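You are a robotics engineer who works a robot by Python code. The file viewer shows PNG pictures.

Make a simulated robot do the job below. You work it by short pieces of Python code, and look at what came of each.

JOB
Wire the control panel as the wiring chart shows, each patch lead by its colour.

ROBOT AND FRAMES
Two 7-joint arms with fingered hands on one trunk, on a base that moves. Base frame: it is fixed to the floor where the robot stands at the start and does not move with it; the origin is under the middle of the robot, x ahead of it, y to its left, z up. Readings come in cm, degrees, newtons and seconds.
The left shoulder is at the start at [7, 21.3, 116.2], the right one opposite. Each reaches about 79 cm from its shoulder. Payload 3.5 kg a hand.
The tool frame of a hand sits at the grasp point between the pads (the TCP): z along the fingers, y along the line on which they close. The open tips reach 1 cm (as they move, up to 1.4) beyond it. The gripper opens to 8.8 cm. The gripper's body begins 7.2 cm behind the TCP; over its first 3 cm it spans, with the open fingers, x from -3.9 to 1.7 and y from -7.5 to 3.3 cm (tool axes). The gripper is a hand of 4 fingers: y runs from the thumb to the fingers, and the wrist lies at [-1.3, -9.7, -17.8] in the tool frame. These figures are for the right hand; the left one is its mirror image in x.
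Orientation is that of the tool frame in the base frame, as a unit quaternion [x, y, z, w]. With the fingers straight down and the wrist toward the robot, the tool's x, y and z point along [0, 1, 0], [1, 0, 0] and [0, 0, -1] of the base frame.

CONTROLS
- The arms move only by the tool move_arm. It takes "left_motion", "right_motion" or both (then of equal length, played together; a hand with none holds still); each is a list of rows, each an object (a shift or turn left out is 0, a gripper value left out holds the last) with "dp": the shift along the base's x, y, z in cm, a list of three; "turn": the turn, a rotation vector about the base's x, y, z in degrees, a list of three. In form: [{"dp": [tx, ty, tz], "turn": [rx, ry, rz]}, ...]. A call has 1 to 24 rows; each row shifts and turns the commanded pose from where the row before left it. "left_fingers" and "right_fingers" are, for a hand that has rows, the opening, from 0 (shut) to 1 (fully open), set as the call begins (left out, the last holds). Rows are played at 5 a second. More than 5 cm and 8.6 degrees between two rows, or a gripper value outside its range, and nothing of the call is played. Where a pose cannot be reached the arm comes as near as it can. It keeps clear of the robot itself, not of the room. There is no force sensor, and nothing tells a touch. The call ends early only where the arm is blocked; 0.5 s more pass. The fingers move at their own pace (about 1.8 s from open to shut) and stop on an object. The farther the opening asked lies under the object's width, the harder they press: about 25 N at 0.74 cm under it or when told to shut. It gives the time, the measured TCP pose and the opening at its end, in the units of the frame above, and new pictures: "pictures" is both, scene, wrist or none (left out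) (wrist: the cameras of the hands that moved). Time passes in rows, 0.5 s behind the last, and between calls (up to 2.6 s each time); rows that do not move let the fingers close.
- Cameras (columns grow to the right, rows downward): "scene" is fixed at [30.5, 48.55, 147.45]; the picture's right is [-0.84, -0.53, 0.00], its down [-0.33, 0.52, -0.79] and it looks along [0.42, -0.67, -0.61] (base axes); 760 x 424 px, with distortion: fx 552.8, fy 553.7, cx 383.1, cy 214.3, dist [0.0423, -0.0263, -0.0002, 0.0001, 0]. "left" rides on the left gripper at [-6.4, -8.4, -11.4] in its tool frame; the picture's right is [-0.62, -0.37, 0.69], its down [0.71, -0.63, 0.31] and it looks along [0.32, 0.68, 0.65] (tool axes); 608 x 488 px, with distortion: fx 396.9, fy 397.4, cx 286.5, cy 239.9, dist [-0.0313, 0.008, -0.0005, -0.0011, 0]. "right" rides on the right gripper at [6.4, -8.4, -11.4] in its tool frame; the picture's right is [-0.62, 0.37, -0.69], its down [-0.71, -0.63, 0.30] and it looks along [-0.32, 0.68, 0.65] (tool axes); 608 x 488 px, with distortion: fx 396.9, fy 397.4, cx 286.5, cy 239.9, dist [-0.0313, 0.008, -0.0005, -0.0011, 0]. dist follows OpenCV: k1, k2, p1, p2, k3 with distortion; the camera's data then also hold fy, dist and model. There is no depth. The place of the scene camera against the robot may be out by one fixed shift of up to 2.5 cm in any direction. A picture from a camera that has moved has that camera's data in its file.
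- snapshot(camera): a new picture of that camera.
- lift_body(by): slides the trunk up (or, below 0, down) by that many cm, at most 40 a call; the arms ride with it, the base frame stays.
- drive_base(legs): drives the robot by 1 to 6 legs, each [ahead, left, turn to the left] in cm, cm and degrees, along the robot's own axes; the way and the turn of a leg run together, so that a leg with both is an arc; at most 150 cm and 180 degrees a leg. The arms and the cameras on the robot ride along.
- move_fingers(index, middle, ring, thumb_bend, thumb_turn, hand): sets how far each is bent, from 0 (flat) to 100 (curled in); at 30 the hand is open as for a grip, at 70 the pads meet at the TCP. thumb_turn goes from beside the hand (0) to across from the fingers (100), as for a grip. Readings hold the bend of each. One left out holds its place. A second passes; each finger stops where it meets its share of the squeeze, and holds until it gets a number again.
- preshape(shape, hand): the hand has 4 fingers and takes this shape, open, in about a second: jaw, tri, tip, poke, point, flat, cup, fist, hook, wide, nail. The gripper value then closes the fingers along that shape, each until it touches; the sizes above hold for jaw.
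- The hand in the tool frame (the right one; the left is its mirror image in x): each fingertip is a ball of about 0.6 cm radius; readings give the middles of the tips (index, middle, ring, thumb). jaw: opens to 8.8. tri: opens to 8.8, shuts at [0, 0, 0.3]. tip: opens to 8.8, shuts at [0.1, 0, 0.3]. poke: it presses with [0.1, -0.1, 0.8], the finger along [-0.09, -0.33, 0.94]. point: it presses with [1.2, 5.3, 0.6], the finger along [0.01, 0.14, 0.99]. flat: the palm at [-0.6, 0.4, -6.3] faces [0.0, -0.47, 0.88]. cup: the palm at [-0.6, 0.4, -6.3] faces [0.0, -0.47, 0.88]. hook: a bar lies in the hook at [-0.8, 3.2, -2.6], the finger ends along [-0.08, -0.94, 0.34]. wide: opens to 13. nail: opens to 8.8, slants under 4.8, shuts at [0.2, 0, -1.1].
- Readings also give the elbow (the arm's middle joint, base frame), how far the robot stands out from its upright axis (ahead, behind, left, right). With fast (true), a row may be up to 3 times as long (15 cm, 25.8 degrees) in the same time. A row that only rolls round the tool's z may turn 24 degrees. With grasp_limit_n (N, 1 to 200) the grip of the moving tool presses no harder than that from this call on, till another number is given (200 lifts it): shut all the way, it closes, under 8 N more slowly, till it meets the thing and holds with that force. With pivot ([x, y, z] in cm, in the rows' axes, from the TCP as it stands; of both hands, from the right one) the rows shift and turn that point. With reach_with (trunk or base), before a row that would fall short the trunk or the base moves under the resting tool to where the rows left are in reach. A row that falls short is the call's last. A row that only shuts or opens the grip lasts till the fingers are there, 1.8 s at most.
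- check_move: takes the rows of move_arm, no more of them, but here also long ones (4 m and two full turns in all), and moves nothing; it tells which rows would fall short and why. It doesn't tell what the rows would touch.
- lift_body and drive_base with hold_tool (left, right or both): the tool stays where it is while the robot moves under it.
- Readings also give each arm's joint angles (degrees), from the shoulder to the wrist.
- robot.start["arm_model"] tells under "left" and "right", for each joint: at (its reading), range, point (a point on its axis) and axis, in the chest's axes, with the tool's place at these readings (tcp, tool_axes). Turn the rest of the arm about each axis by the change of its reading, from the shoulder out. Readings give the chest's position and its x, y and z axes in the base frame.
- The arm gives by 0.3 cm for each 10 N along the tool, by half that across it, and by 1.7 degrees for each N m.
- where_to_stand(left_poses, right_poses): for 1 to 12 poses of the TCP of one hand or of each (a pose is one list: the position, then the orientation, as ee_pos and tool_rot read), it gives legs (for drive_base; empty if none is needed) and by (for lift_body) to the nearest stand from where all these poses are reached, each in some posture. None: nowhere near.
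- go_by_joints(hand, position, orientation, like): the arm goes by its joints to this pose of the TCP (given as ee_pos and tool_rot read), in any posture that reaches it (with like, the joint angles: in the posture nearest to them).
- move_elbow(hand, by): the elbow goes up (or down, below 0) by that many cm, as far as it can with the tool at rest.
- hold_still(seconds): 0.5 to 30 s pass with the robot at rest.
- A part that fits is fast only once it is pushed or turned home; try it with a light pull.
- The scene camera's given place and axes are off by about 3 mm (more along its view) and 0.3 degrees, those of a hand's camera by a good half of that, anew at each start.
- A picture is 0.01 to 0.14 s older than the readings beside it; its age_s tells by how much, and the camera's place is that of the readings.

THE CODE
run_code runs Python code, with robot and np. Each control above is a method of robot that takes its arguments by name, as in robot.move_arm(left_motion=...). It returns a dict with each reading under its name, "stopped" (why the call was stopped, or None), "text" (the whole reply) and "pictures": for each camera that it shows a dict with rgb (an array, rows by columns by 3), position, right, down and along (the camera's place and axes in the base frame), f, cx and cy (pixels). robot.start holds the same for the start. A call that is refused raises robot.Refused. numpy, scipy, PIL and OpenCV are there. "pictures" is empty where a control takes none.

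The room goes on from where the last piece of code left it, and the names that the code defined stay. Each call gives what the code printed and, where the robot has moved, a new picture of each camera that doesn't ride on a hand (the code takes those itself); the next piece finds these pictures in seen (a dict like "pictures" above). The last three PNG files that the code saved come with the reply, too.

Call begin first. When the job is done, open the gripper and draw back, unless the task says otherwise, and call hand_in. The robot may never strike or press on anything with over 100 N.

Request:
begin()

```text
The code runs in /workdir/runs/start0.
time_s: 0.0
left_ee_pos: [57.3, -0.31, 105.21]
left_tool_rot: [0.707, 0.707, 0.0, -0.001]
left_finger_gap: 8.77
left_shape: jaw
left_bend: [30.0, 30.0, 30.0, 30.0, 97.0]
left_fingertips: [[-0.5, 4.91, 0.18], [0.93, 4.91, 0.31], [2.37, 5.07, 0.04], [-0.01, -4.96, 0.18]]
left_joint angles: [135.4, -3.2, 48.1, 85.8, 48.2, -11.1, 0.1]
left_elbow: [28.83, 17.57, 135.74]
right_ee_pos: [41.54, -37.9, 112.61]
right_tool_rot: [0.707, 0.707, 0.0, -0.001]
right_finger_gap: 8.77
right_shape: jaw
right_bend: [30.0, 30.0, 30.0, 30.0, 97.0]
right_fingertips: [[0.49, 4.9, 0.19], [-0.9, 5.0, 0.27], [-2.32, 4.96, -0.01], [-0.03, -5.04, 0.16]]
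right_joint angles: [156.3, -10.8, -65.9, 119.7, -60.3, -16.3, -17.1]
right_elbow: [19.99, -18.32, 142.69]
trunk travel left (down, up): [-72.5, 11.5]
robot x, y, heading: [0.01, 0.01, 0.0]
stands out: [63.7, 26.5, 27.4, 43.7]
chest position: [0.4, -0.18, 116.22]
chest axes: [[1.0, 0.0, -0.0029], [0.0, 1.0, 0.001], [0.0029, -0.001, 1.0]]
at 0 s; pictures: scene
```

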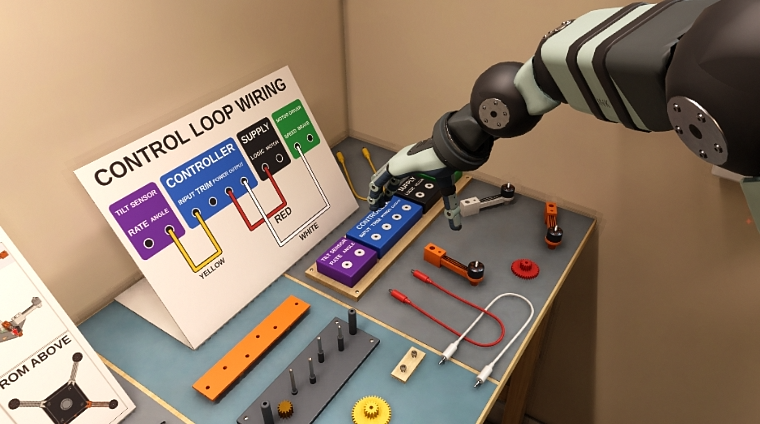

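```python
from PIL import Image
import cv2, json
print(robot.start.keys())
def save(p,name,scale=1,box=None):
    im=Image.fromarray(np.asarray(p['rgb']).astype(np.uint8))
    if box: im=im.crop(box)
    if scale!=1: im=im.resize((int(im.width*scale),int(im.height*scale)),Image.LANCZOS)
    im.save(name)
s=robot.snapshot(camera='scene')
print(s.keys())
p=s['pictures']['scene']
print({k:v for k,v in p.items() if k!='rgb'})
save(p,'s.png',2)
for c in ['left','right']:
    q=robot.snapshot(camera=c)['pictures'][c]
    print({k:v for k,v in q.items() if k!='rgb'})
    save(q,c+'.png',1.5)
print(robot.start['arm_model'])
```

```text
dict_keys(['stopped', 'text', 'time_s', 'left_ee_pos', 'left_tool_rot', 'left_finger_gap', 'left_shape', 'left_bend', 'left_fingertips', 'left_joint angles', 'left_elbow', 'right_ee_pos', 'right_tool_rot', 'right_finger_gap', 'right_shape', 'right_bend', 'right_fingertips', 'right_joint angles', 'right_elbow', 'trunk travel left (down, up)', 'robot x, y, heading', 'stands out', 'chest position', 'chest axes', 'pictures', 'arm_model'])
dict_keys(['stopped', 'text', 'taken', 'pictures'])
{'position': array([ 30.5 ,  48.55, 147.45]), 'right': array([-0.8449, -0.5349,  0.    ]), 'down': array([-0.3261,  0.5151, -0.7927]), 'along': array([ 0.424 , -0.6698, -0.6096]), 'f': 552.8, 'cx': 383.1, 'cy': 214.3, 'fy': 553.7, 'dist': array([ 0.0423, -0.0263, -0.0002,  0.0001,  0.    ]), 'model': 'radial', 'age_s': 0.08}
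{'position': array([ 48.87,  -6.87, 116.49]), 'right': array([-0.3704, -0.6193, -0.6923]), 'down': array([-0.6302,  0.7151, -0.3026]), 'along': array([ 0.6824,  0.3241, -0.6552]), 'f': 396.9, 'cx': 286.5, 'cy': 239.9, 'fy': 397.4, 'dist': array([-0.0313,  0.008 , -0.0005, -0.0011,  0.    ]), 'model': 'radial', 'age_s': 0.08}
{'position': array([ 33.16, -31.42, 124.16]), 'right': array([ 0.3719, -0.6184,  0.6923]), 'down': array([-0.629 , -0.7163, -0.3021]), 'along': array([ 0.6827, -0.3231, -0.6553]), 'f': 396.9, 'cx': 286.5, 'cy': 239.9, 'fy': 397.4, 'dist': array([-0.0313,  0.008 , -0.0005, -0.0011,  0.    ]), 'model': 'radial', 'age_s': 0.076}
{'left': {'at': [135.37, -3.21, 48.14, 85.8, 48.22, -11.07, 0.07], 'range': [[-66.0, 170.0], [-23.0, 147.0], [-147.0, 147.0], [2.0, 144.0], [-84.0, 84.0], [-115.0, 115.0], [-172.0, 172.0]], 'point': [[6.66, 14.65, 0.02], [6.66, 21.4, 0.02], [12.85, 20.91, 6.32], [28.59, 17.62, 19.61], [41.53, 1.08, 11.96], [46.93, 1.08, 7.15], [50.26, 1.07, 2.77]], 'axis': [[0.0, -1.0, 0.001], [-0.7137, 0.0007, 0.7004], [-0.6993, 0.0552, -0.7127], [0.5577, 0.6658, -0.4957], [0.6647, -0.0006, 0.7471], [-0.0009, -1.0, -0.0001], [-0.6056, 0.0005, 0.7958]], 'slides': [False, False, False, False, False, False, False], 'tcp': [56.7, -0.19, -10.59], 'tool_axes': [[-0.0001, 1.0, -0.0007], [1.0, 0.0001, 0.0047], [0.0047, -0.0007, -1.0]]}, 'right': {'at': [156.33, -10.78, -65.87, 119.67, -60.34, -16.34, -17.05], 'range': [[-66.0, 170.0], [-23.0, 147.0], [-147.0, 147.0], [2.0, 144.0], [-84.0, 84.0], [-115.0, 115.0], [-172.0, 172.0]], 'point': [[6.66, -14.43, 0.05], [6.66, -21.18, 0.06], [10.13, -19.51, 8.03], [19.5, -18.22, 26.62], [25.35, -38.36, 18.88], [31.1, -38.96, 14.54], [34.43, -38.96, 10.16]], 'axis': [[0.0, -1.0, 0.001], [0.917, -0.0004, -0.3989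], [0.3918, 0.188, 0.9006], [0.8064, 0.4012, -0.4345], [-0.5597, 0.2805, -0.7798], [-0.2331, -0.9563, -0.1766], [0.6056, -0.0007, -0.7958]], 'slides': [False, False, False, False, False, False, False], 'tcp': [40.88, -37.71, -3.2], 'tool_axes': [[-0.0002, 1.0, -0.001], [1.0, 0.0002, 0.0048], [0.0048, -0.001, -1.0]]}}
at 0 s; pictures: s.png, left.png, right.png
```

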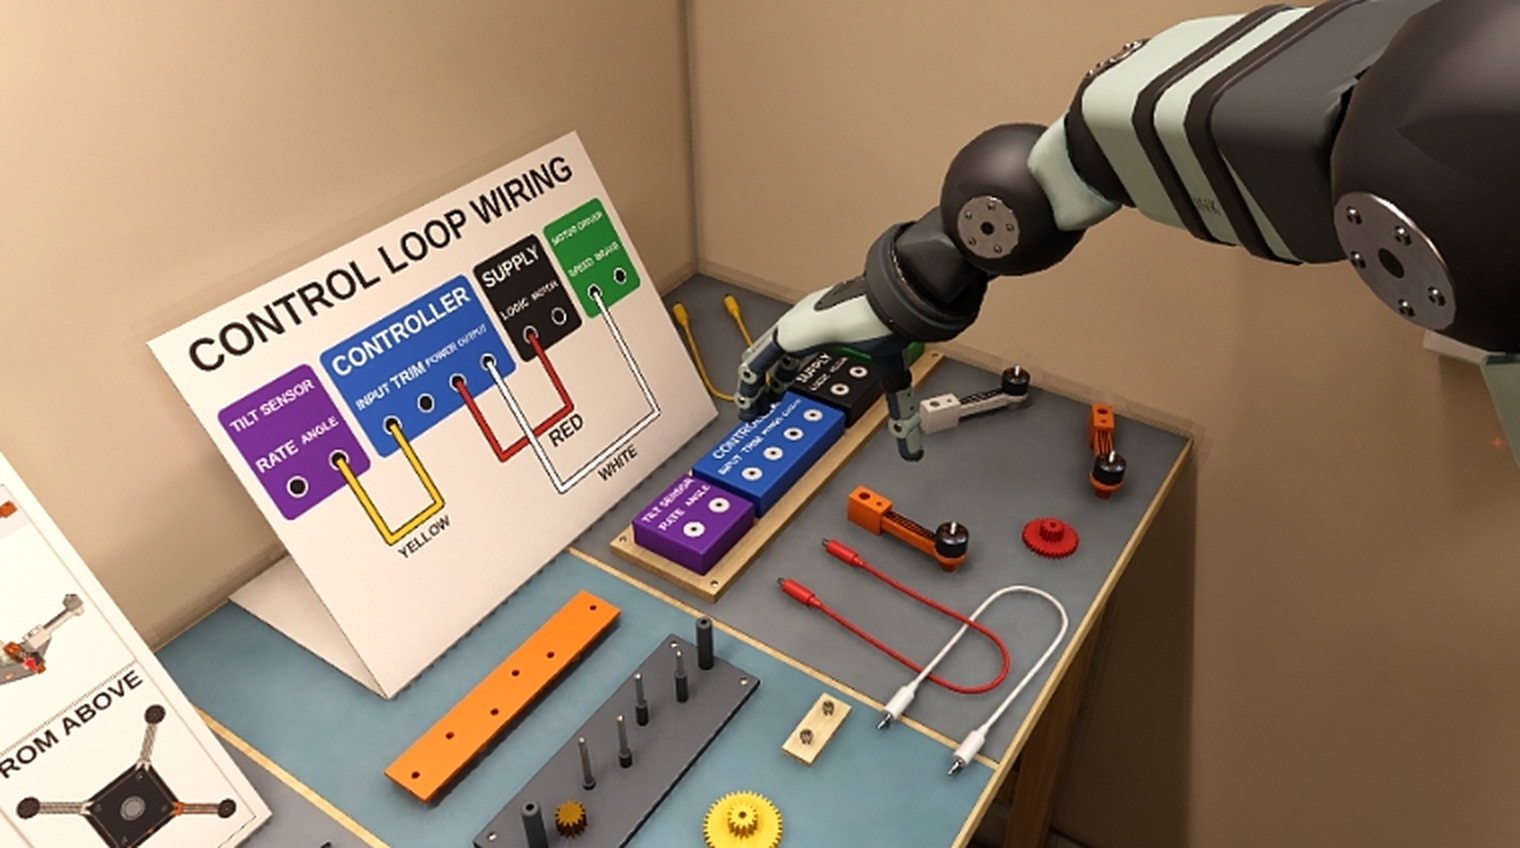

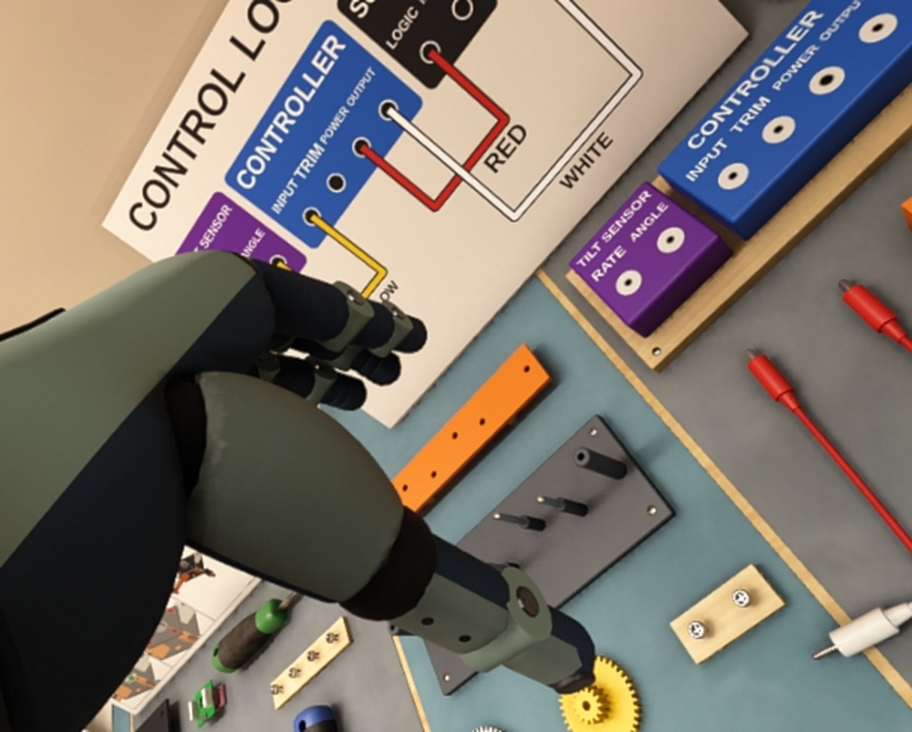

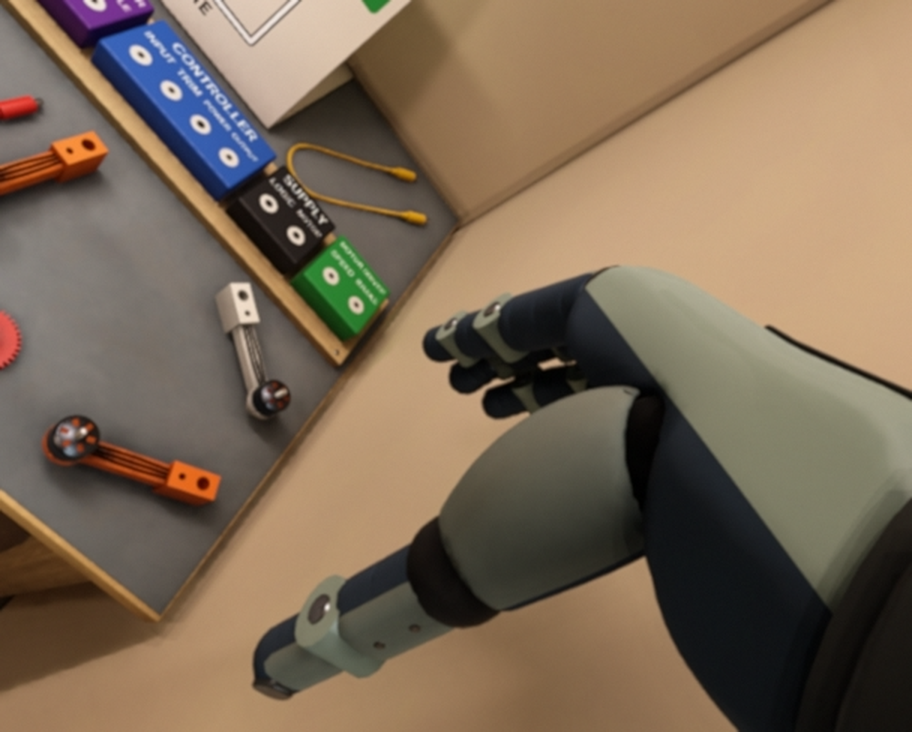

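```python
from scipy.spatial.transform import Rotation as Rot
np.set_printoptions(precision=2,suppress=True,linewidth=150)
def snap(c): return robot.snapshot(camera=c)['pictures'][c]
def Kof(p): return np.array([[p['f'],0,p['cx']],[0,p['fy'],p['cy']],[0,0,1.]])
def Rof(p): return np.stack([p['right'],p['down'],p['along']],1)
def ray(p,u,v):
    x=cv2.undistortPoints(np.array([[[u,v]]],float),Kof(p),np.array(p['dist'],float))[0,0]
    d=Rof(p)@np.array([x[0],x[1],1.]); return np.array(p['position'],float),d/np.linalg.norm(d)
def onz(p,u,v,z):
    o,d=ray(p,u,v); return o+d*(z-o[2])/d[2]
def proj(p,X):
    X=np.atleast_2d(np.array(X,float)); c=(X-p['position'])@Rof(p)
    r,_=cv2.projectPoints(c,np.zeros(3),np.zeros(3),Kof(p),np.array(p['dist'],float)); return r[:,0,:].squeeze()
def tri(*obs):
    A=np.zeros((3,3));b=np.zeros(3);rs=[]
    for p,u,v in obs:
        o,d=ray(p,u,v);M=np.eye(3)-np.outer(d,d);A+=M;b+=M@o;rs.append((o,M))
    X=np.linalg.solve(A,b); return X,np.array([np.linalg.norm(M@(X-o)) for o,M in rs])
S0=p;L0=snap('left');R0=snap('right')
for n,l,r,s_ in [('input',(733,176),(141,55),(752,473)),('trim',(778,129),(171,90),(772,453)),('power',(826,79),(200,124),(793,434)),('output',(878,27),(229,157),(813,414))]:
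    print(n,tri((L0,l[0]/1.5,l[1]/1.5),(R0,r[0]/1.5,r[1]/1.5)),tri((L0,l[0]/1.5,l[1]/1.5),(R0,r[0]/1.5,r[1]/1.5),(S0,s_[0]/2,s_[1]/2)))
print('red tip',tri((L0,842/1.5,284/1.5),(R0,42/1.5,104/1.5)))
print('yellow1',tri((S0,678/2,303/2),(R0,417/1.5,177/1.5)))
print('yellow2',tri((S0,728/2,296/2),(R0,427/1.5,220/1.5)))
print('corner',tri((S0,1193/2,436/2),(R0,160/1.5,618/1.5)))
print('corner back',tri((S0,698/2,274/2),(R0,457/1.5,226/1.5)))
save(S0,'s1.png',5,(360,250,560,400))
save(R0,'r1.png',4,(100,50,330,270))
save(L0,'l1.png',4,(420,150,608,470))
```

```text
input (array([ 73.12, -14.55,  83.84]), array([0.19, 0.19])) (array([ 72.38, -14.64,  84.43]), array([0.47, 0.15, 0.38]))
trim (array([ 73.  , -17.93,  83.93]), array([0.21, 0.21])) (array([ 72.34, -17.96,  84.44]), array([0.46, 0.14, 0.35]))
power (array([ 72.89, -21.31,  84.  ]), array([0.24, 0.24])) (array([ 72.19, -21.3 ,  84.53]), array([0.52, 0.15, 0.4 ]))
output (array([ 72.82, -24.73,  84.  ]), array([0.18, 0.18])) (array([ 72.03, -24.66,  84.68]), array([0.51, 0.17, 0.39]))
red tip (array([ 65.37, -13.56,  79.95]), array([0.15, 0.15]))
yellow1 (array([ 97.2 , -38.05,  81.69]), array([0.1, 0.1]))
yellow2 (array([ 93.29, -42.46,  81.65]), array([0.1, 0.1]))
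corner (array([ 41.61, -44.96,  81.66]), array([0.66, 0.66]))
corner back (array([100.49, -46.69,  80.06]), array([0.32, 0.32]))
at 0 s; pictures: s1.png, r1.png, l1.png
```

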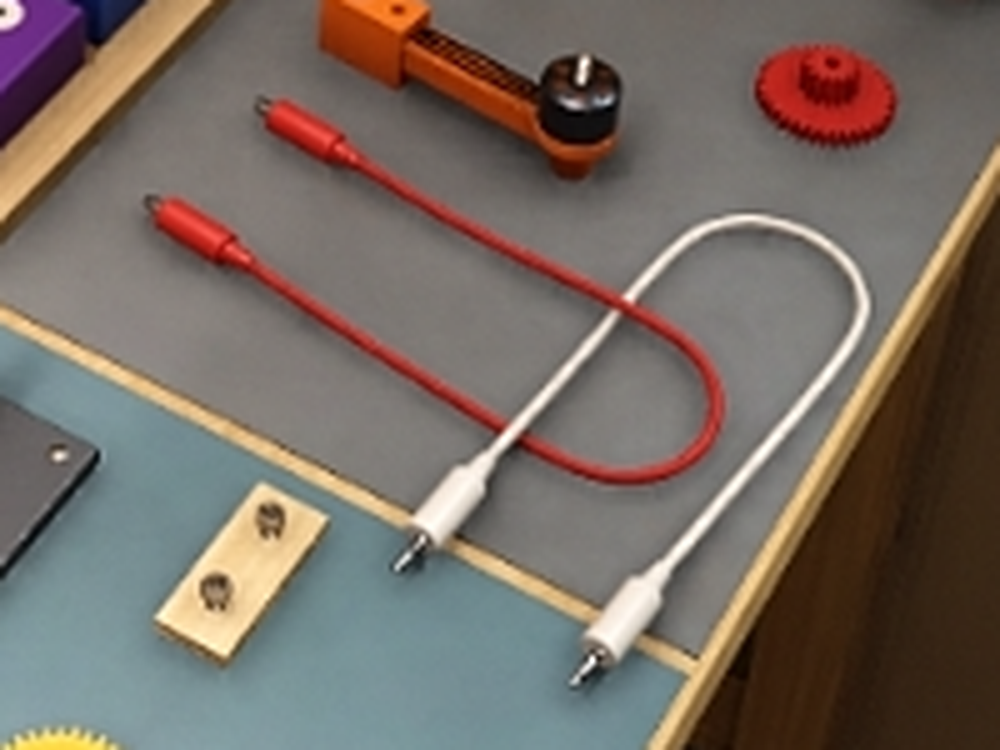

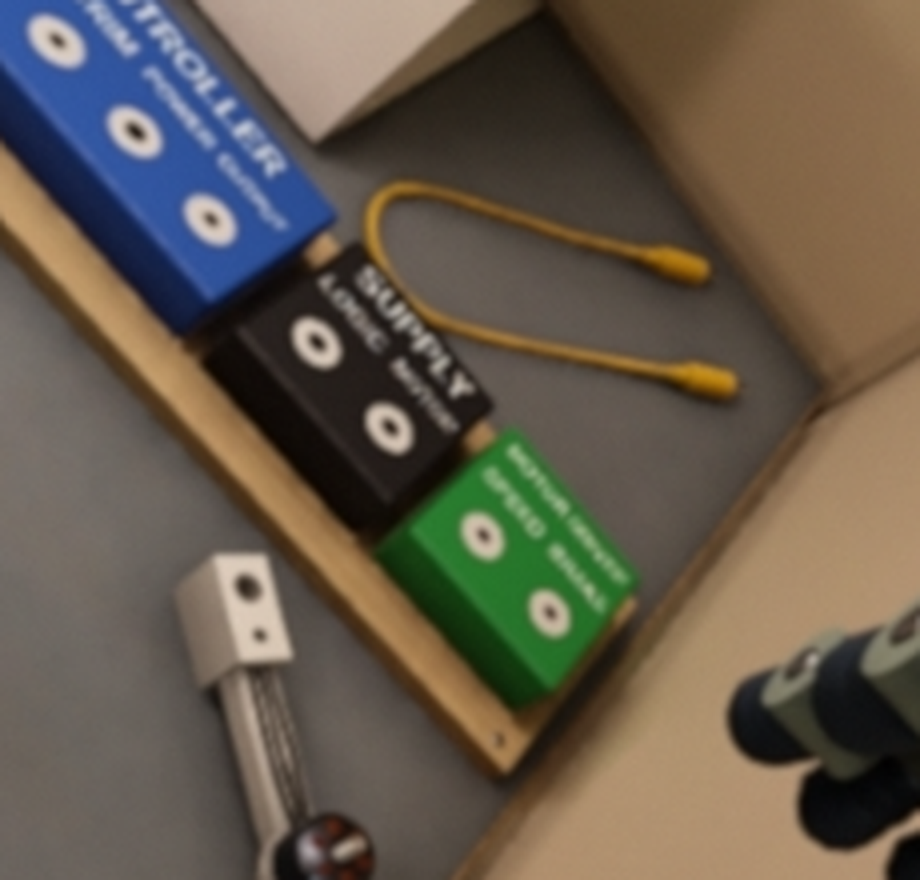

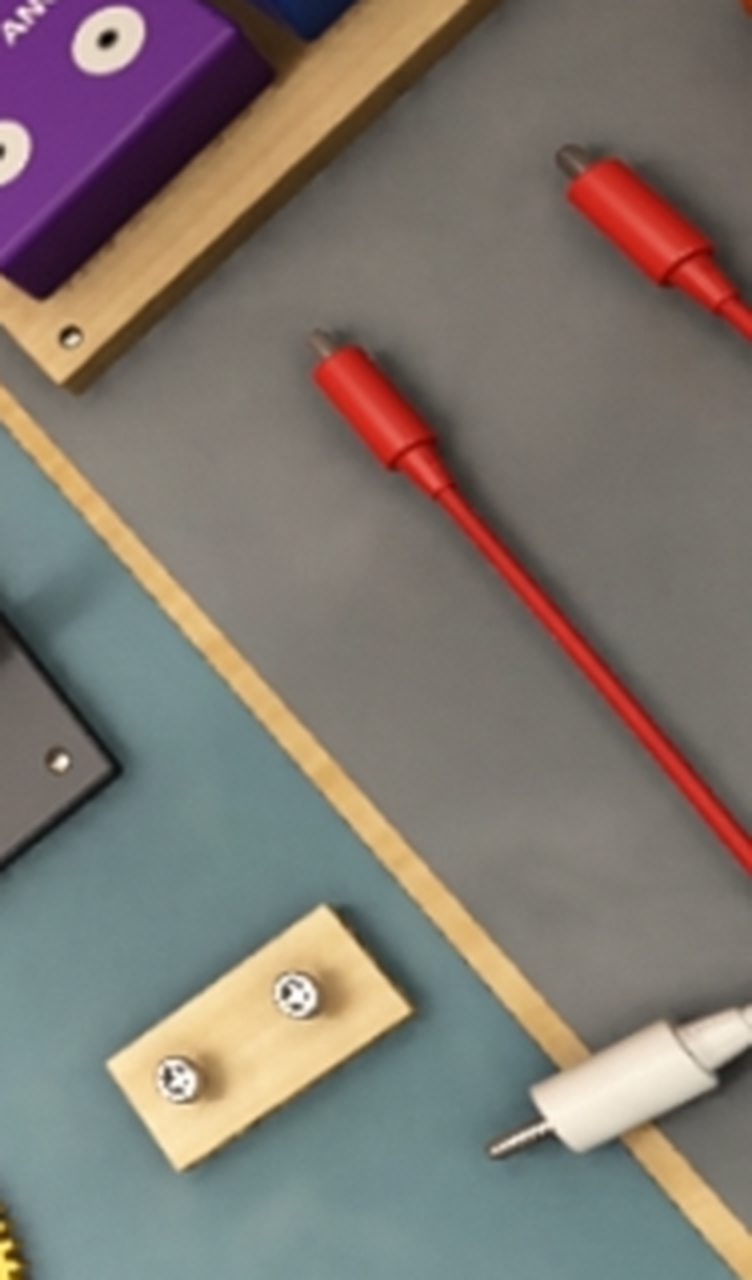

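```python
import time
ST=dict(robot.start)
def upd(r):
    global ST
    ST={**ST,**{k:v for k,v in r.items() if k!='pictures'}}
    if r.get('stopped'): print('STOPPED',r['stopped'])
    return r
for sh in ['tip','tri','nail']:
    r=upd(robot.preshape(shape=sh,hand='left'))
    print(sh,r['left_bend'],r['left_fingertips'],r['left_finger_gap'])
    a=snap('left')
    r=upd(robot.move_arm(left_motion=[{}],left_fingers=0.15))
    r=upd(robot.hold_still(seconds=1))
    print(' 0.15',r['left_bend'],r['left_fingertips'],r['left_finger_gap'])
    b=snap('left'); c=snap('scene')
    im=np.zeros((488,608*2+400,3),np.uint8)
    im[:,:608]=a['rgb'];im[:,608:1216]=b['rgb'];im[:400,1216:]=cv2.resize(np.asarray(c['rgb'])[110:240,350:480],(400,400),interpolation=cv2.INTER_CUBIC)
    Image.fromarray(im).save(sh+'.png')
print(r['text'])
```

```text
tip [31.0, 90.0, 92.0, 33.0, 97.0] [[-0.13, 4.92, 0.23], [0.77, -0.25, -3.43], [2.05, -0.71, -4.22], [-0.01, -4.96, 0.18]] 8.8
 0.15 [64.0, 93.0, 95.0, 64.0, 100.0] [[0.0, 1.21, 0.29], [0.72, -0.29, -3.93], [2.1, -0.63, -4.67], [-0.09, -1.33, 0.1]] 1.21
tri [32.0, 35.0, 95.0, 33.0, 98.0] [[-0.58, 4.83, 0.2], [0.82, 4.38, 0.41], [2.1, -0.63, -4.67], [0.02, -4.89, 0.21]] 7.9
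 0.15 [63.0, 64.0, 95.0, 64.0, 100.0] [[-0.85, 1.19, 0.36], [0.66, 1.27, 0.29], [2.07, -0.55, -4.63], [-0.03, -1.32, 0.19]] 1.32
nail [30.0, 91.0, 95.0, 33.0, 98.0] [[-0.1, 4.92, 0.18], [0.8, -0.37, -3.57], [2.07, -0.55, -4.63], [-0.07, -4.88, 0.24]] 8.3
 0.15 [72.0, 93.0, 95.0, 50.0, 100.0] [[-0.37, 1.23, -1.05], [0.83, -0.31, -4.02], [2.07, -0.55, -4.63], [-0.19, -1.42, -1.24]] 1.38
time_s: 13.3
left_ee_pos: [57.2, -0.32, 105.31]
left_tool_rot: [0.707, 0.707, 0.0, -0.001]
left_finger_gap: 1.38
left_shape: nail
left_bend: [72.0, 93.0, 95.0, 50.0, 100.0]
left_fingertips: [[-0.37, 1.23, -1.05], [0.83, -0.31, -4.02], [2.07, -0.55, -4.63], [-0.19, -1.42, -1.24]]
left_joint angles: [135.6, -3.0, 48.2, 86.1, 48.3, -11.1, 0.1]
left_elbow: [28.74, 17.73, 135.71]
right_ee_pos: [41.53, -37.92, 112.61]
right_tool_rot: [0.707, 0.707, 0.0, -0.001]
right_finger_gap: 8.77
right_shape: jaw
right_bend: [30.0, 30.0, 30.0, 30.0, 97.0]
right_fingertips: [[0.49, 4.9, 0.19], [-0.9, 5.0, 0.27], [-2.32, 4.96, -0.01], [-0.03, -5.04, 0.16]]
right_joint angles: [156.3, -10.7, -65.9, 119.6, -60.3, -16.4, -17.0]
right_elbow: [19.99, -18.32, 142.69]
trunk travel left (down, up): [-72.5, 11.5]
robot x, y, heading: [0.01, 0.01, 0.0]
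stands out: [62.1, 26.5, 27.4, 43.7]
chest position: [0.4, -0.18, 116.22]
chest axes: [[1.0, 0.0, -0.0029], [0.0, 1.0, 0.001], [0.0029, -0.001, 1.0]]
at 13 s; pictures: scene, tip.png, tri.png, nail.png
```

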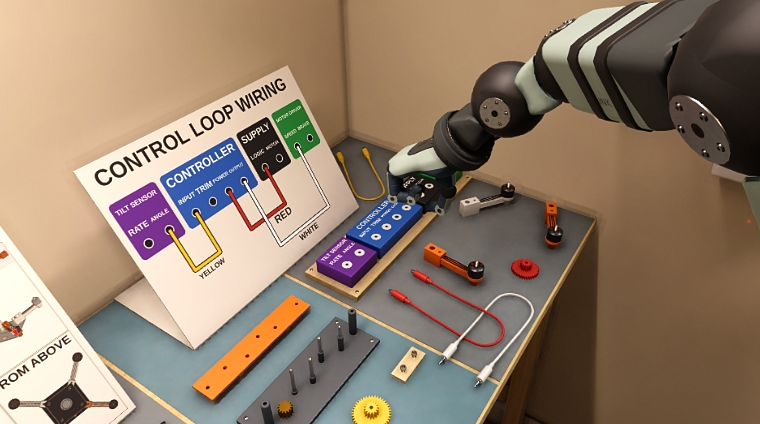

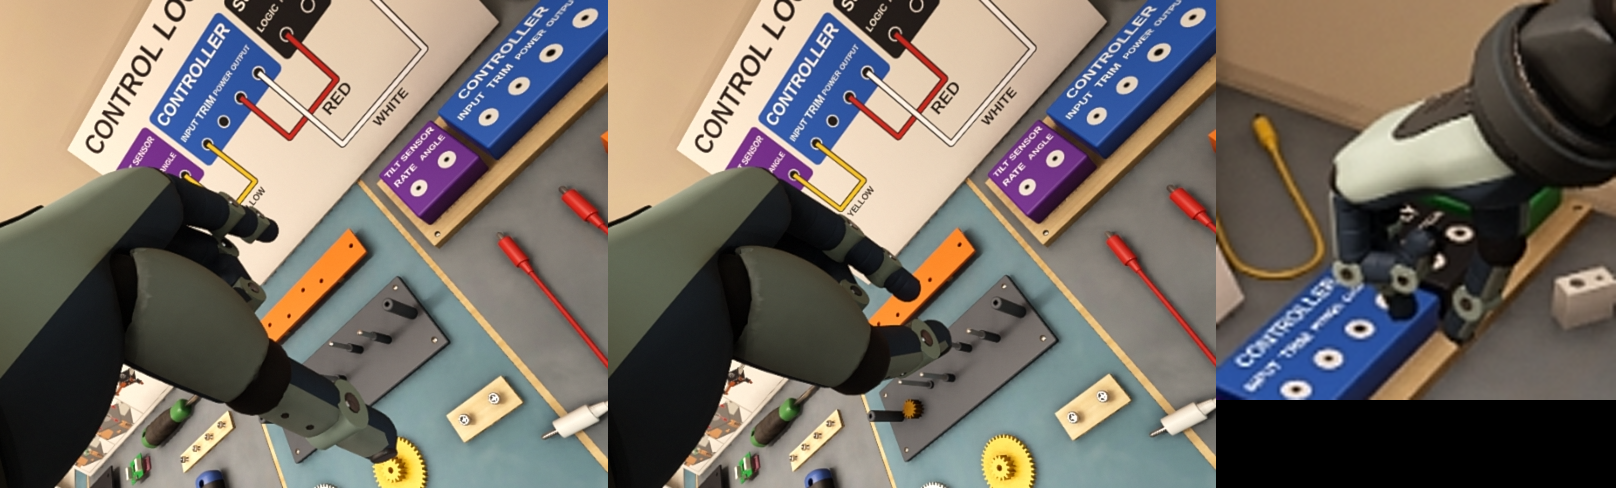

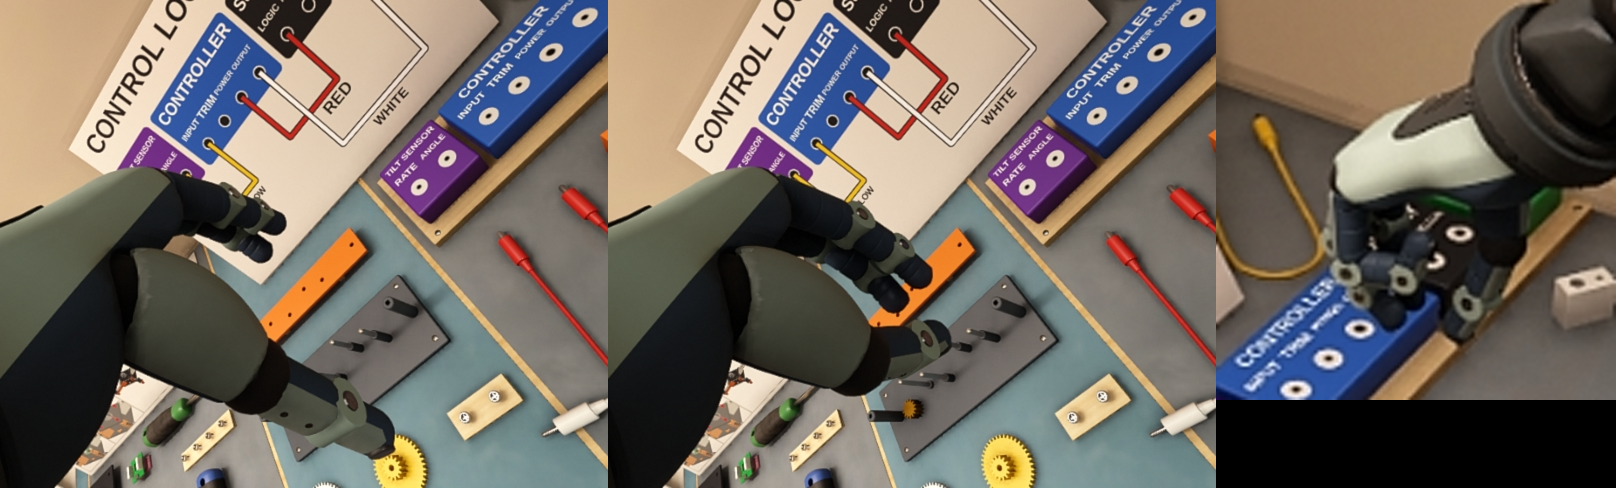

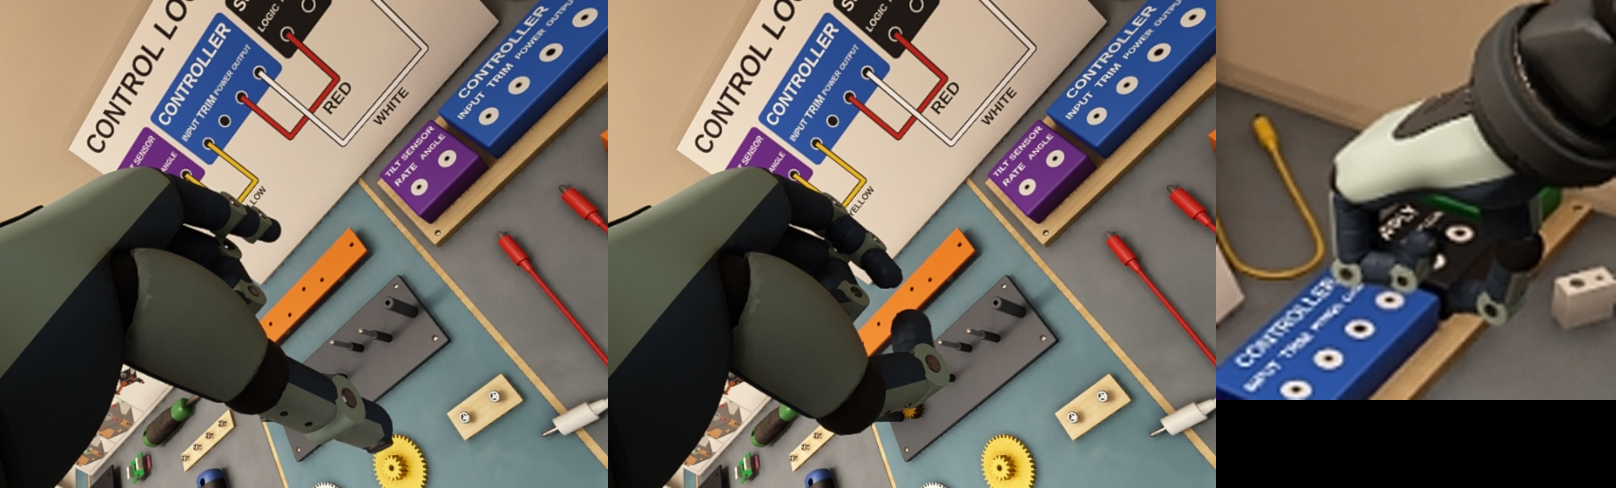

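```python
from scipy.optimize import least_squares
AM=robot.start['arm_model']
def pose(h): return np.array(ST[h+'_ee_pos'],float),Rot.from_quat(ST[h+'_tool_rot'])
RD=Rot.from_matrix(np.array([[0,1,0],[1,0,0],[0,0,-1.]]).T)
def Rz(a): return Rot.from_euler('z',a,degrees=True)
def Ry(a): return Rot.from_euler('y',a,degrees=True)
def Rx(a): return Rot.from_euler('x',a,degrees=True)
def fk(h,q,chest=None,full=False):
    m=AM[h]; R=np.eye(3); t=np.zeros(3); pts=[]
    for i in range(7):
        a=np.array(m['axis'][i]);a=a/np.linalg.norm(a);pt=np.array(m['point'][i])
        pts.append(R@pt+t)
        Ri=Rot.from_rotvec(a*np.radians(q[i]-m['at'][i])).as_matrix()
        t=t+R@(pt-Ri@pt); R=R@Ri
    P=R@np.array(m['tcp'])+t; T=R@np.array(m['tool_axes']).T
    c,C=chest if chest is not None else (np.array(ST['chest position']),np.array(ST['chest axes']).T)
    if full: return c+C@P,C@T,np.array([c+C@x for x in pts])
    return c+C@P,C@T
def ik(h,P,R,q0=None,chest=None,n=1,w=0.002):
    rg=np.array(AM[h]['range']); out=[]
    rs=np.random.RandomState(0)
    for k in range(n):
        qs=np.array(q0 if q0 is not None else ST[h+'_joint angles'],float) if k==0 else rs.uniform(rg[:,0],rg[:,1])
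        qs=np.clip(qs,rg[:,0]+2.1,rg[:,1]-2.1)
        def f(q):
            p,T=fk(h,q,chest); return np.r_[p-P,Rot.from_matrix(T@R.as_matrix().T).as_rotvec()*20,w*(q-qs)]
        s=least_squares(f,qs,bounds=(rg[:,0]+2,rg[:,1]-2),max_nfev=60)
        out.append((np.linalg.norm(s.fun[:6]),s.x))
    return out
def rows_to(P0,R0_,P1,R1,step=3.,ang=7.,n=None):
    dp=np.array(P1,float)-P0; rv=np.degrees((R1*R0_.inv()).as_rotvec())
    if n is None: n=max(1,int(np.ceil(max(np.linalg.norm(dp)/step,np.linalg.norm(rv)/ang))))
    return [{'dp':(dp/n).tolist(),'turn':(rv/n).tolist()} for _ in range(n)]
def play(h,rows,**kw):
    for i in range(0,len(rows),24):
        a={h+'_motion':rows[i:i+24]}
        for k,v in kw.items():
            a[h+'_fingers' if k=='fingers' else k]=v
        r=upd(robot.move_arm(**a))
        if r.get('stopped'): break
    return r
def goto(h,P,R=None,step=3.,ang=7.,quiet=False,**kw):
    P0,R0_=pose(h)
    if R is None: R=R0_
    r=play(h,rows_to(P0,R0_,P,R,step,ang),**kw)
    P1,R1=pose(h)
    if not quiet: print(h,'at',P1,'err',P1-np.array(P),'ang %.1f'%np.degrees((R1*R.inv()).magnitude()),'q',ST[h+'_joint angles'],'gap',ST[h+'_finger_gap'])
    return r
def chk(h,*wps):
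    P0,R0_=pose(h); rows=[]
    for P,R in wps:
        rows+=rows_to(P0,R0_,P,R,n=2); P0,R0_=np.array(P,float),R
    r=robot.check_move(**{h+'_motion':rows}); print(r['text']); return r
print(fk('left',ST['left_joint angles']),pose('left')[0])
upd(robot.preshape(shape='tri',hand='left'));upd(robot.preshape(shape='tri',hand='right'))
chk('right',([55,-25,104],RD))
chk('left',([57,-8,100],RD))
print(robot.where_to_stand(right_poses=[[92,-40,81,*RD.as_quat()]])['text'])
```

```text
(array([ 56.99,  -0.25, 105.58]), array([[-0.,  1.,  0.],
       [ 1.,  0.,  0.],
       [ 0.,  0., -1.]])) [ 57.2   -0.32 105.31]
every row is in reach
right fingertips at the last pose, as now bent (base frame): [[59.8, -24.2, 103.9], [59.9, -25.6, 103.8], [54.3, -27.0, 108.5], [49.9, -24.9, 104.0]]
every row is in reach
left fingertips at the last pose, as now bent (base frame): [[61.6, -8.7, 99.6], [62.0, -7.2, 99.7], [56.4, -5.9, 104.6], [52.0, -8.0, 99.9]]
legs: [[37.5, 0.0, 0.0]]
by: 0.0
at 16 s; pictures: scene
```

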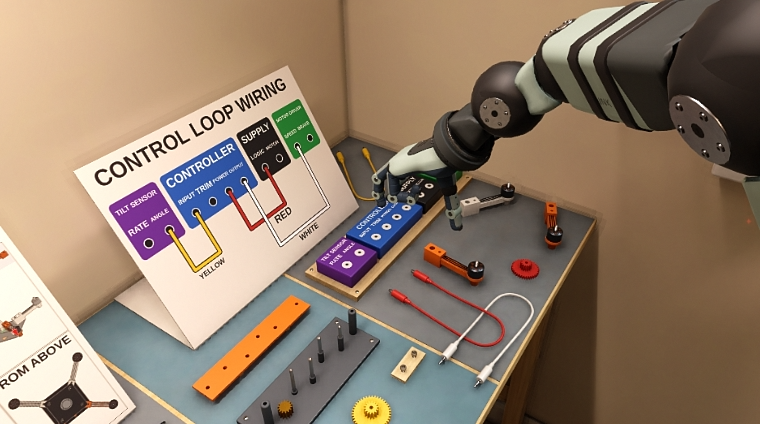

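```python
V=[]
goto('left',[62,-6,98],RD); V.append(snap('left'))
goto('left',[64,-17,98],RD); V.append(snap('left'))
goto('left',[64,-24,98],Rz(-20)*RD); V.append(snap('left'))
for i,v in enumerate(V): save(v,f'v{i}.png',2)
```

```text
left at [61.76 -6.01 98.02] err [-0.24 -0.01  0.02] ang 0.3 q [120.0, -17.1, 41.8, 62.6, 45.1, -13.0, -2.0] gap 8.17
left at [ 63.69 -13.5   98.09] err [-0.31  3.5   0.09] ang 0.0 q [76.6, -23.3, 143.3, 33.1, 31.9, 75.0, -106.8] gap 8.17
left at [ 63.45 -13.48  98.1 ] err [-0.55 10.52  0.1 ] ang 20.0 q [76.0, -23.3, 144.1, 34.4, 30.4, 76.4, -108.7] gap 8.17
at 23 s; pictures: scene, v0.png, v1.png, v2.png
```

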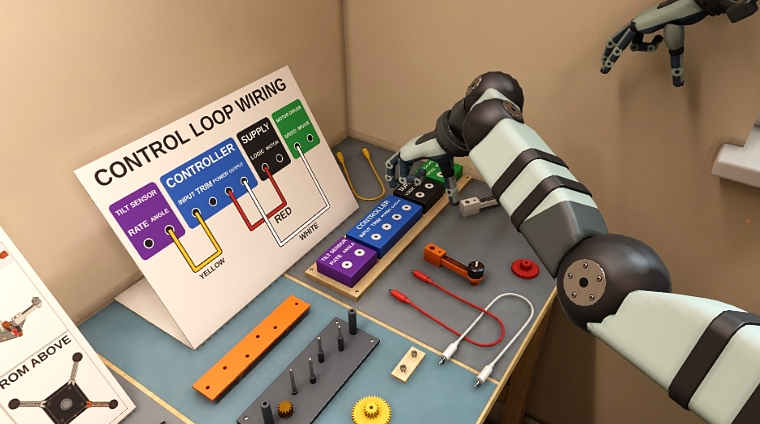

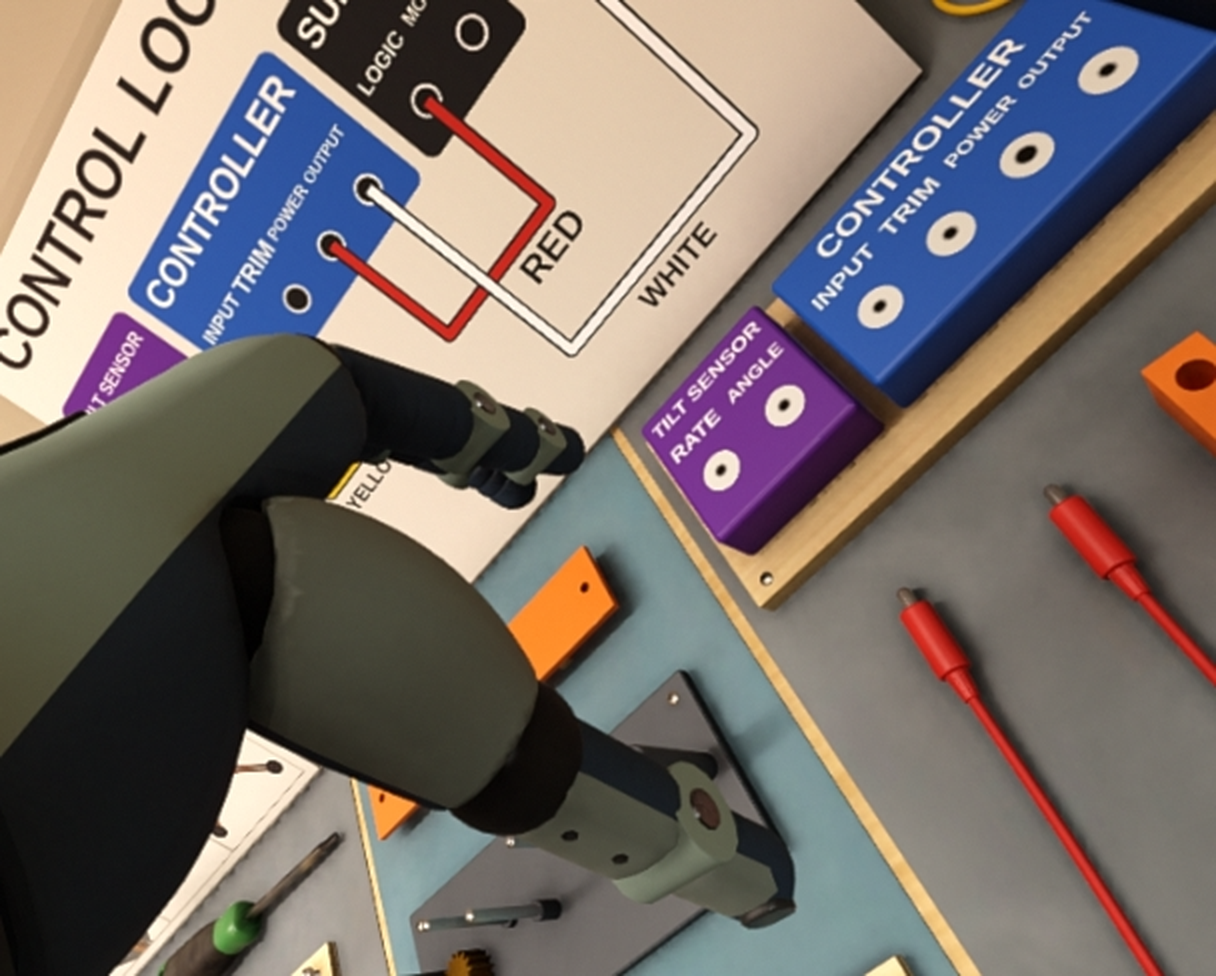

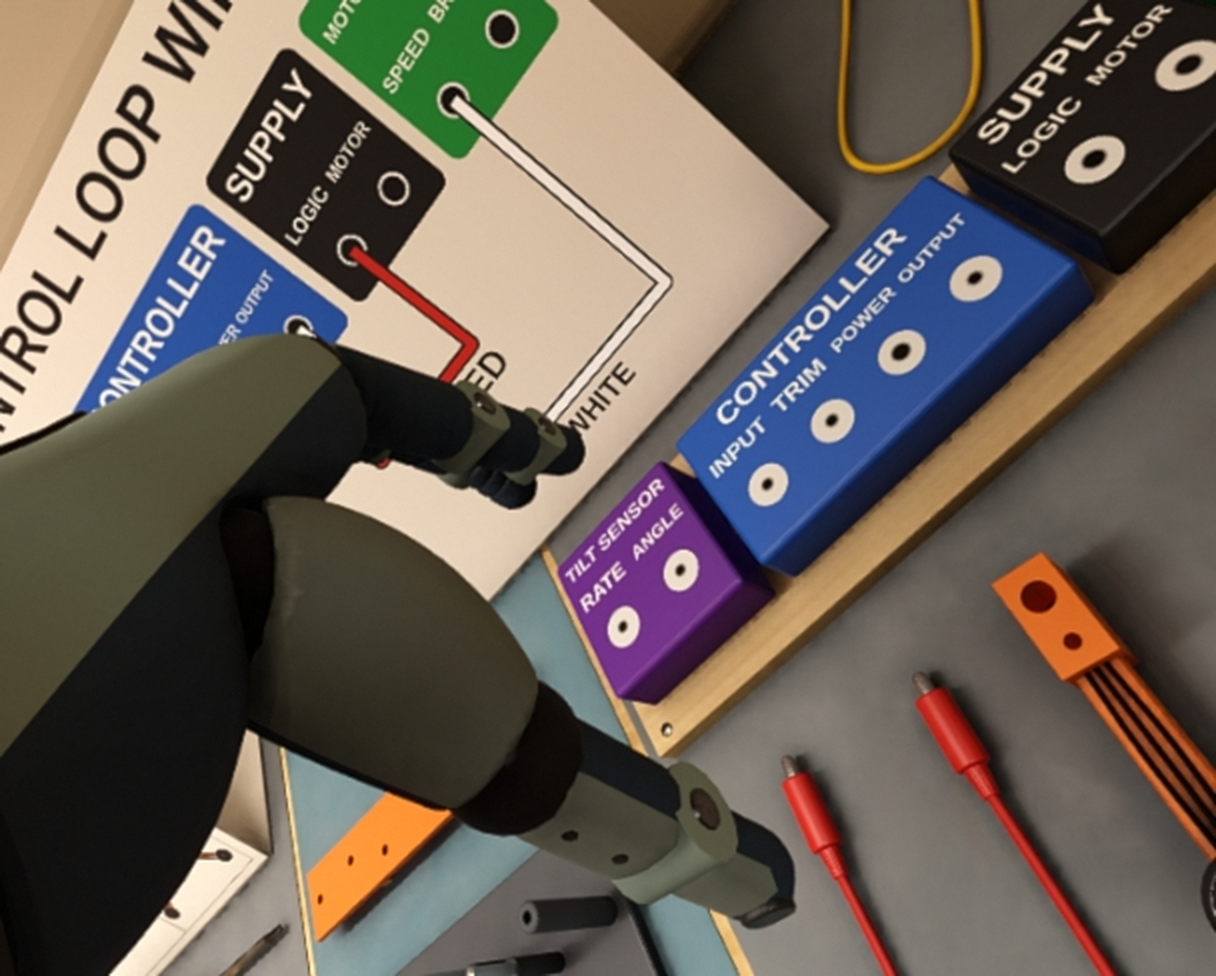

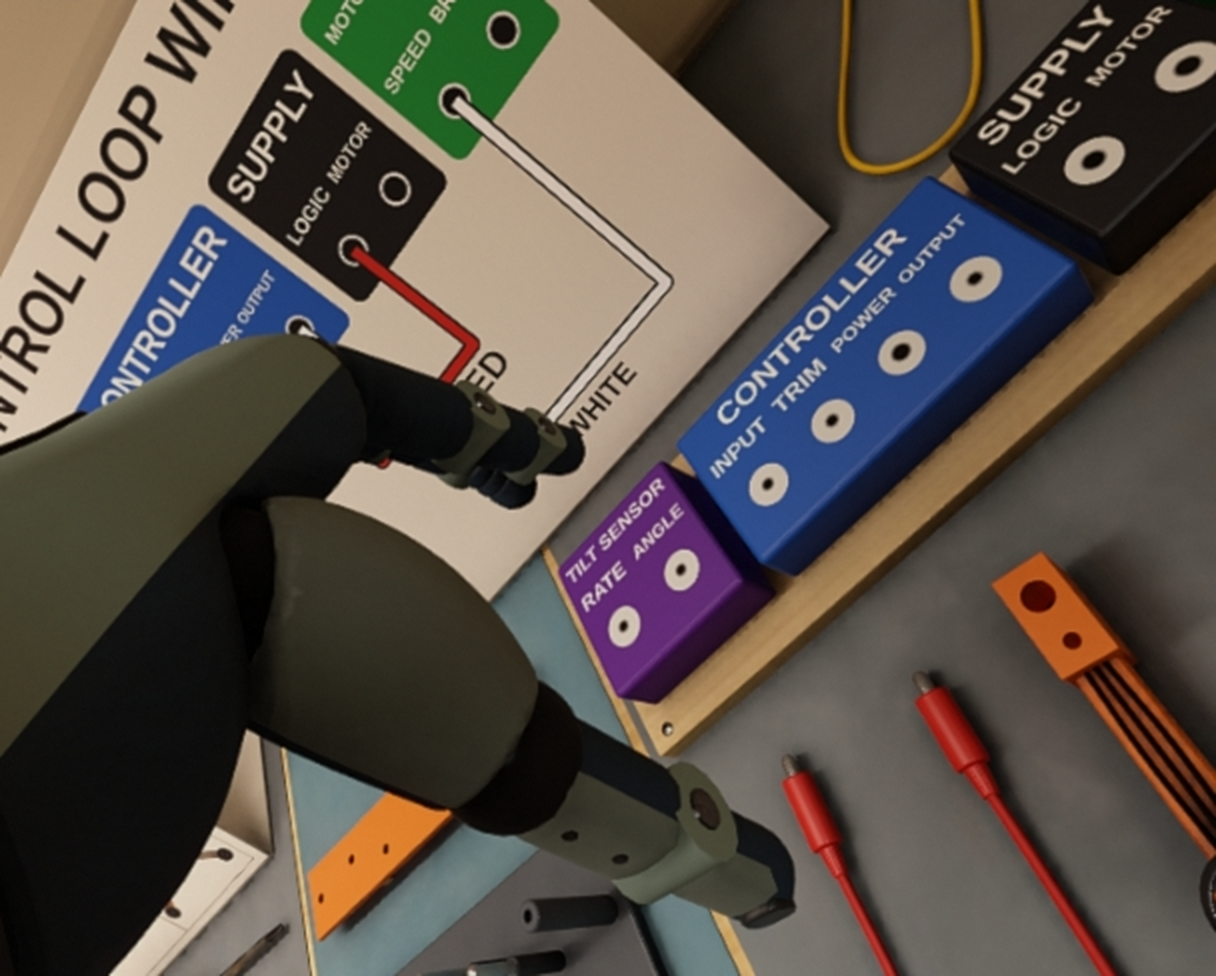

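```python
print(ST['text'])
def safe_goto(h,P,R=None,**kw):
    P0,R0_=pose(h)
    if R is None: R=R0_
    rows=rows_to(P0,R0_,P,R,n=4)
    t=robot.check_move(**{h+'_motion':rows})['text']
    if not t.startswith('every row is in reach'):
        print('NOT MOVED:',t); return None
    return goto(h,P,R,**kw)
safe_goto('left',[55,0,103],RD)
safe_goto('left',[48,5,103],Ry(35)*RD)
a=snap('left');save(a,'a.png',1.5);print(a['position'],a['along'])
```

```text
time_s: 23.3
left_ee_pos: [63.45, -13.48, 98.1]
left_tool_rot: [0.707, 0.707, 0.0, 0.0]
left_finger_gap: 8.17
left_shape: tri
left_bend: [33.0, 30.0, 95.0, 33.0, 97.0]
left_fingertips: [[-0.71, 4.6, 0.41], [0.81, 5.01, 0.42], [2.07, -0.55, -4.63], [0.02, -4.96, 0.1]]
left_joint angles: [76.0, -23.3, 144.1, 34.4, 30.4, 76.4, -108.7]
left_elbow: [33.07, 8.32, 112.04]
left hand out of reach, approached as far as the arm can: row 1 (row 1: joint 2 at its end (1 is at the shoulder); short by 2.7 cm and 5.0 degrees)
right_ee_pos: [41.55, -37.94, 112.64]
right_tool_rot: [0.707, 0.707, 0.0, -0.001]
right_finger_gap: 8.63
right_shape: tri
right_bend: [31.0, 30.0, 95.0, 30.0, 97.0]
right_fingertips: [[0.68, 4.86, 0.18], [-0.71, 4.96, 0.3], [-2.1, -0.57, -4.64], [-0.03, -5.04, 0.16]]
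right_joint angles: [156.5, -10.8, -65.9, 119.6, -60.4, -16.6, -16.9]
right_elbow: [19.87, -18.12, 142.5]
left joints allow a turn about the tool's z of: [40.0, 0.0]
trunk travel left (down, up): [-72.5, 11.5]
robot x, y, heading: [0.01, 0.01, 0.0]
stands out: [70.0, 26.5, 28.1, 43.7]
chest position: [0.44, -0.1, 116.09]
chest axes: [[1.0, 0.0, -0.0033], [0.0, 1.0, 0.0015], [0.0033, -0.0015, 1.0]]
NOT MOVED: left hand would fall short: row 2, 3, 4 (row 2: joint 3, 5 at its end (1 is at the shoulder); short by 1.1 cm and 0.0 degrees; another posture of the arm reaches the last pose; with reach_with the robot looks for a place from which the rows are in reach)
left fingertips at the last pose, as now bent (base frame): [[59.5, -0.6, 102.6], [59.9, 0.9, 102.7], [54.2, 2.3, 107.6], [49.9, 0.2, 102.9]]
NOT MOVED: left hand would fall short: row 2, 3, 4 (row 2: joint 3, 5 at its end (1 is at the shoulder); short by 4.5 cm and 6.0 degrees; another posture of the arm reaches the last pose; with reach_with the robot looks for a place from which the rows are in reach)
left fingertips at the last pose, as now bent (base frame): [[51.4, 4.4, 100.1], [51.8, 5.9, 99.9], [50.0, 7.3, 107.1], [43.7, 5.2, 105.8]]
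[ 55.06 -20.04 109.49] [ 0.68  0.32 -0.65]
at 26 s; pictures: scene, a.png
```

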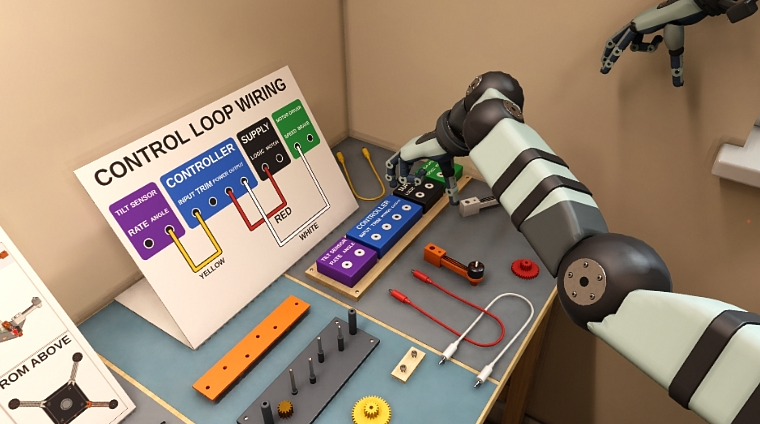

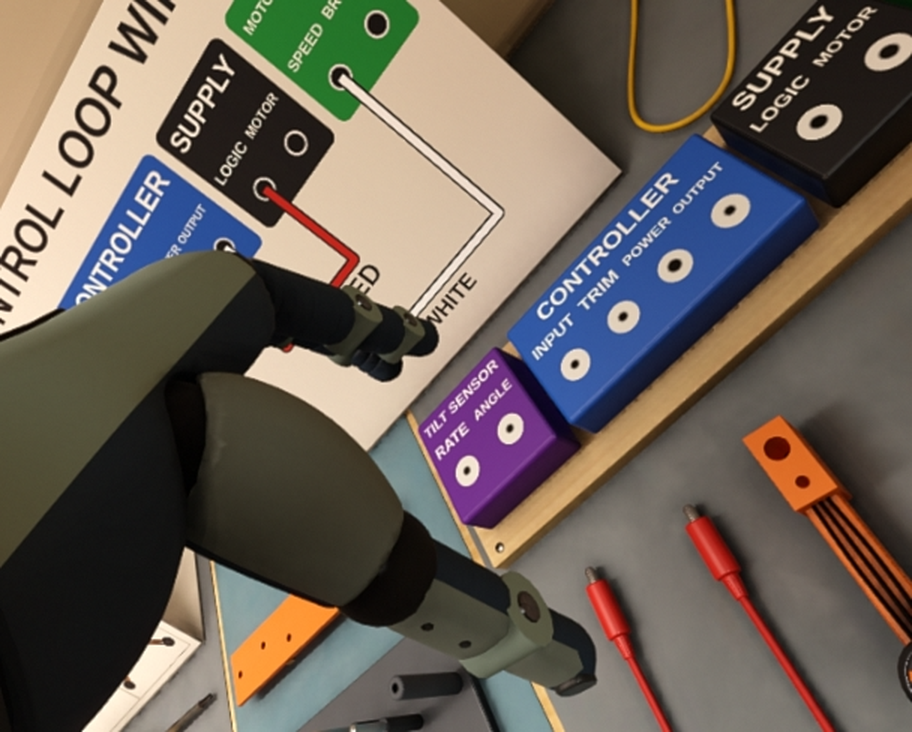

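```python
r=upd(robot.go_by_joints(hand='left',position=[56,0,105],orientation=RD.as_quat().tolist(),like=[135.4,-3.2,48.1,85.8,48.2,-11.1,0.1]))
print(pose('left')[0],ST['left_joint angles'])
safe_goto('left',[42,8,102],Ry(45)*RD)
a=snap('left');save(a,'a.png',1.5);print(a['position'],a['along'])
```

```text
[ 55.95   0.13 105.01] [134.9, -0.1, 51.9, 89.9, 51.7, -8.0, -0.1]
left at [ 42.13   7.77 102.37] err [ 0.13 -0.23  0.37] ang 0.7 q [133.4, 10.2, 49.4, 94.1, 58.1, -47.6, -10.7] gap 8.17
[ 43.96   1.06 116.14] [ 0.03  0.33 -0.94]
at 33 s; pictures: scene, a.png
```

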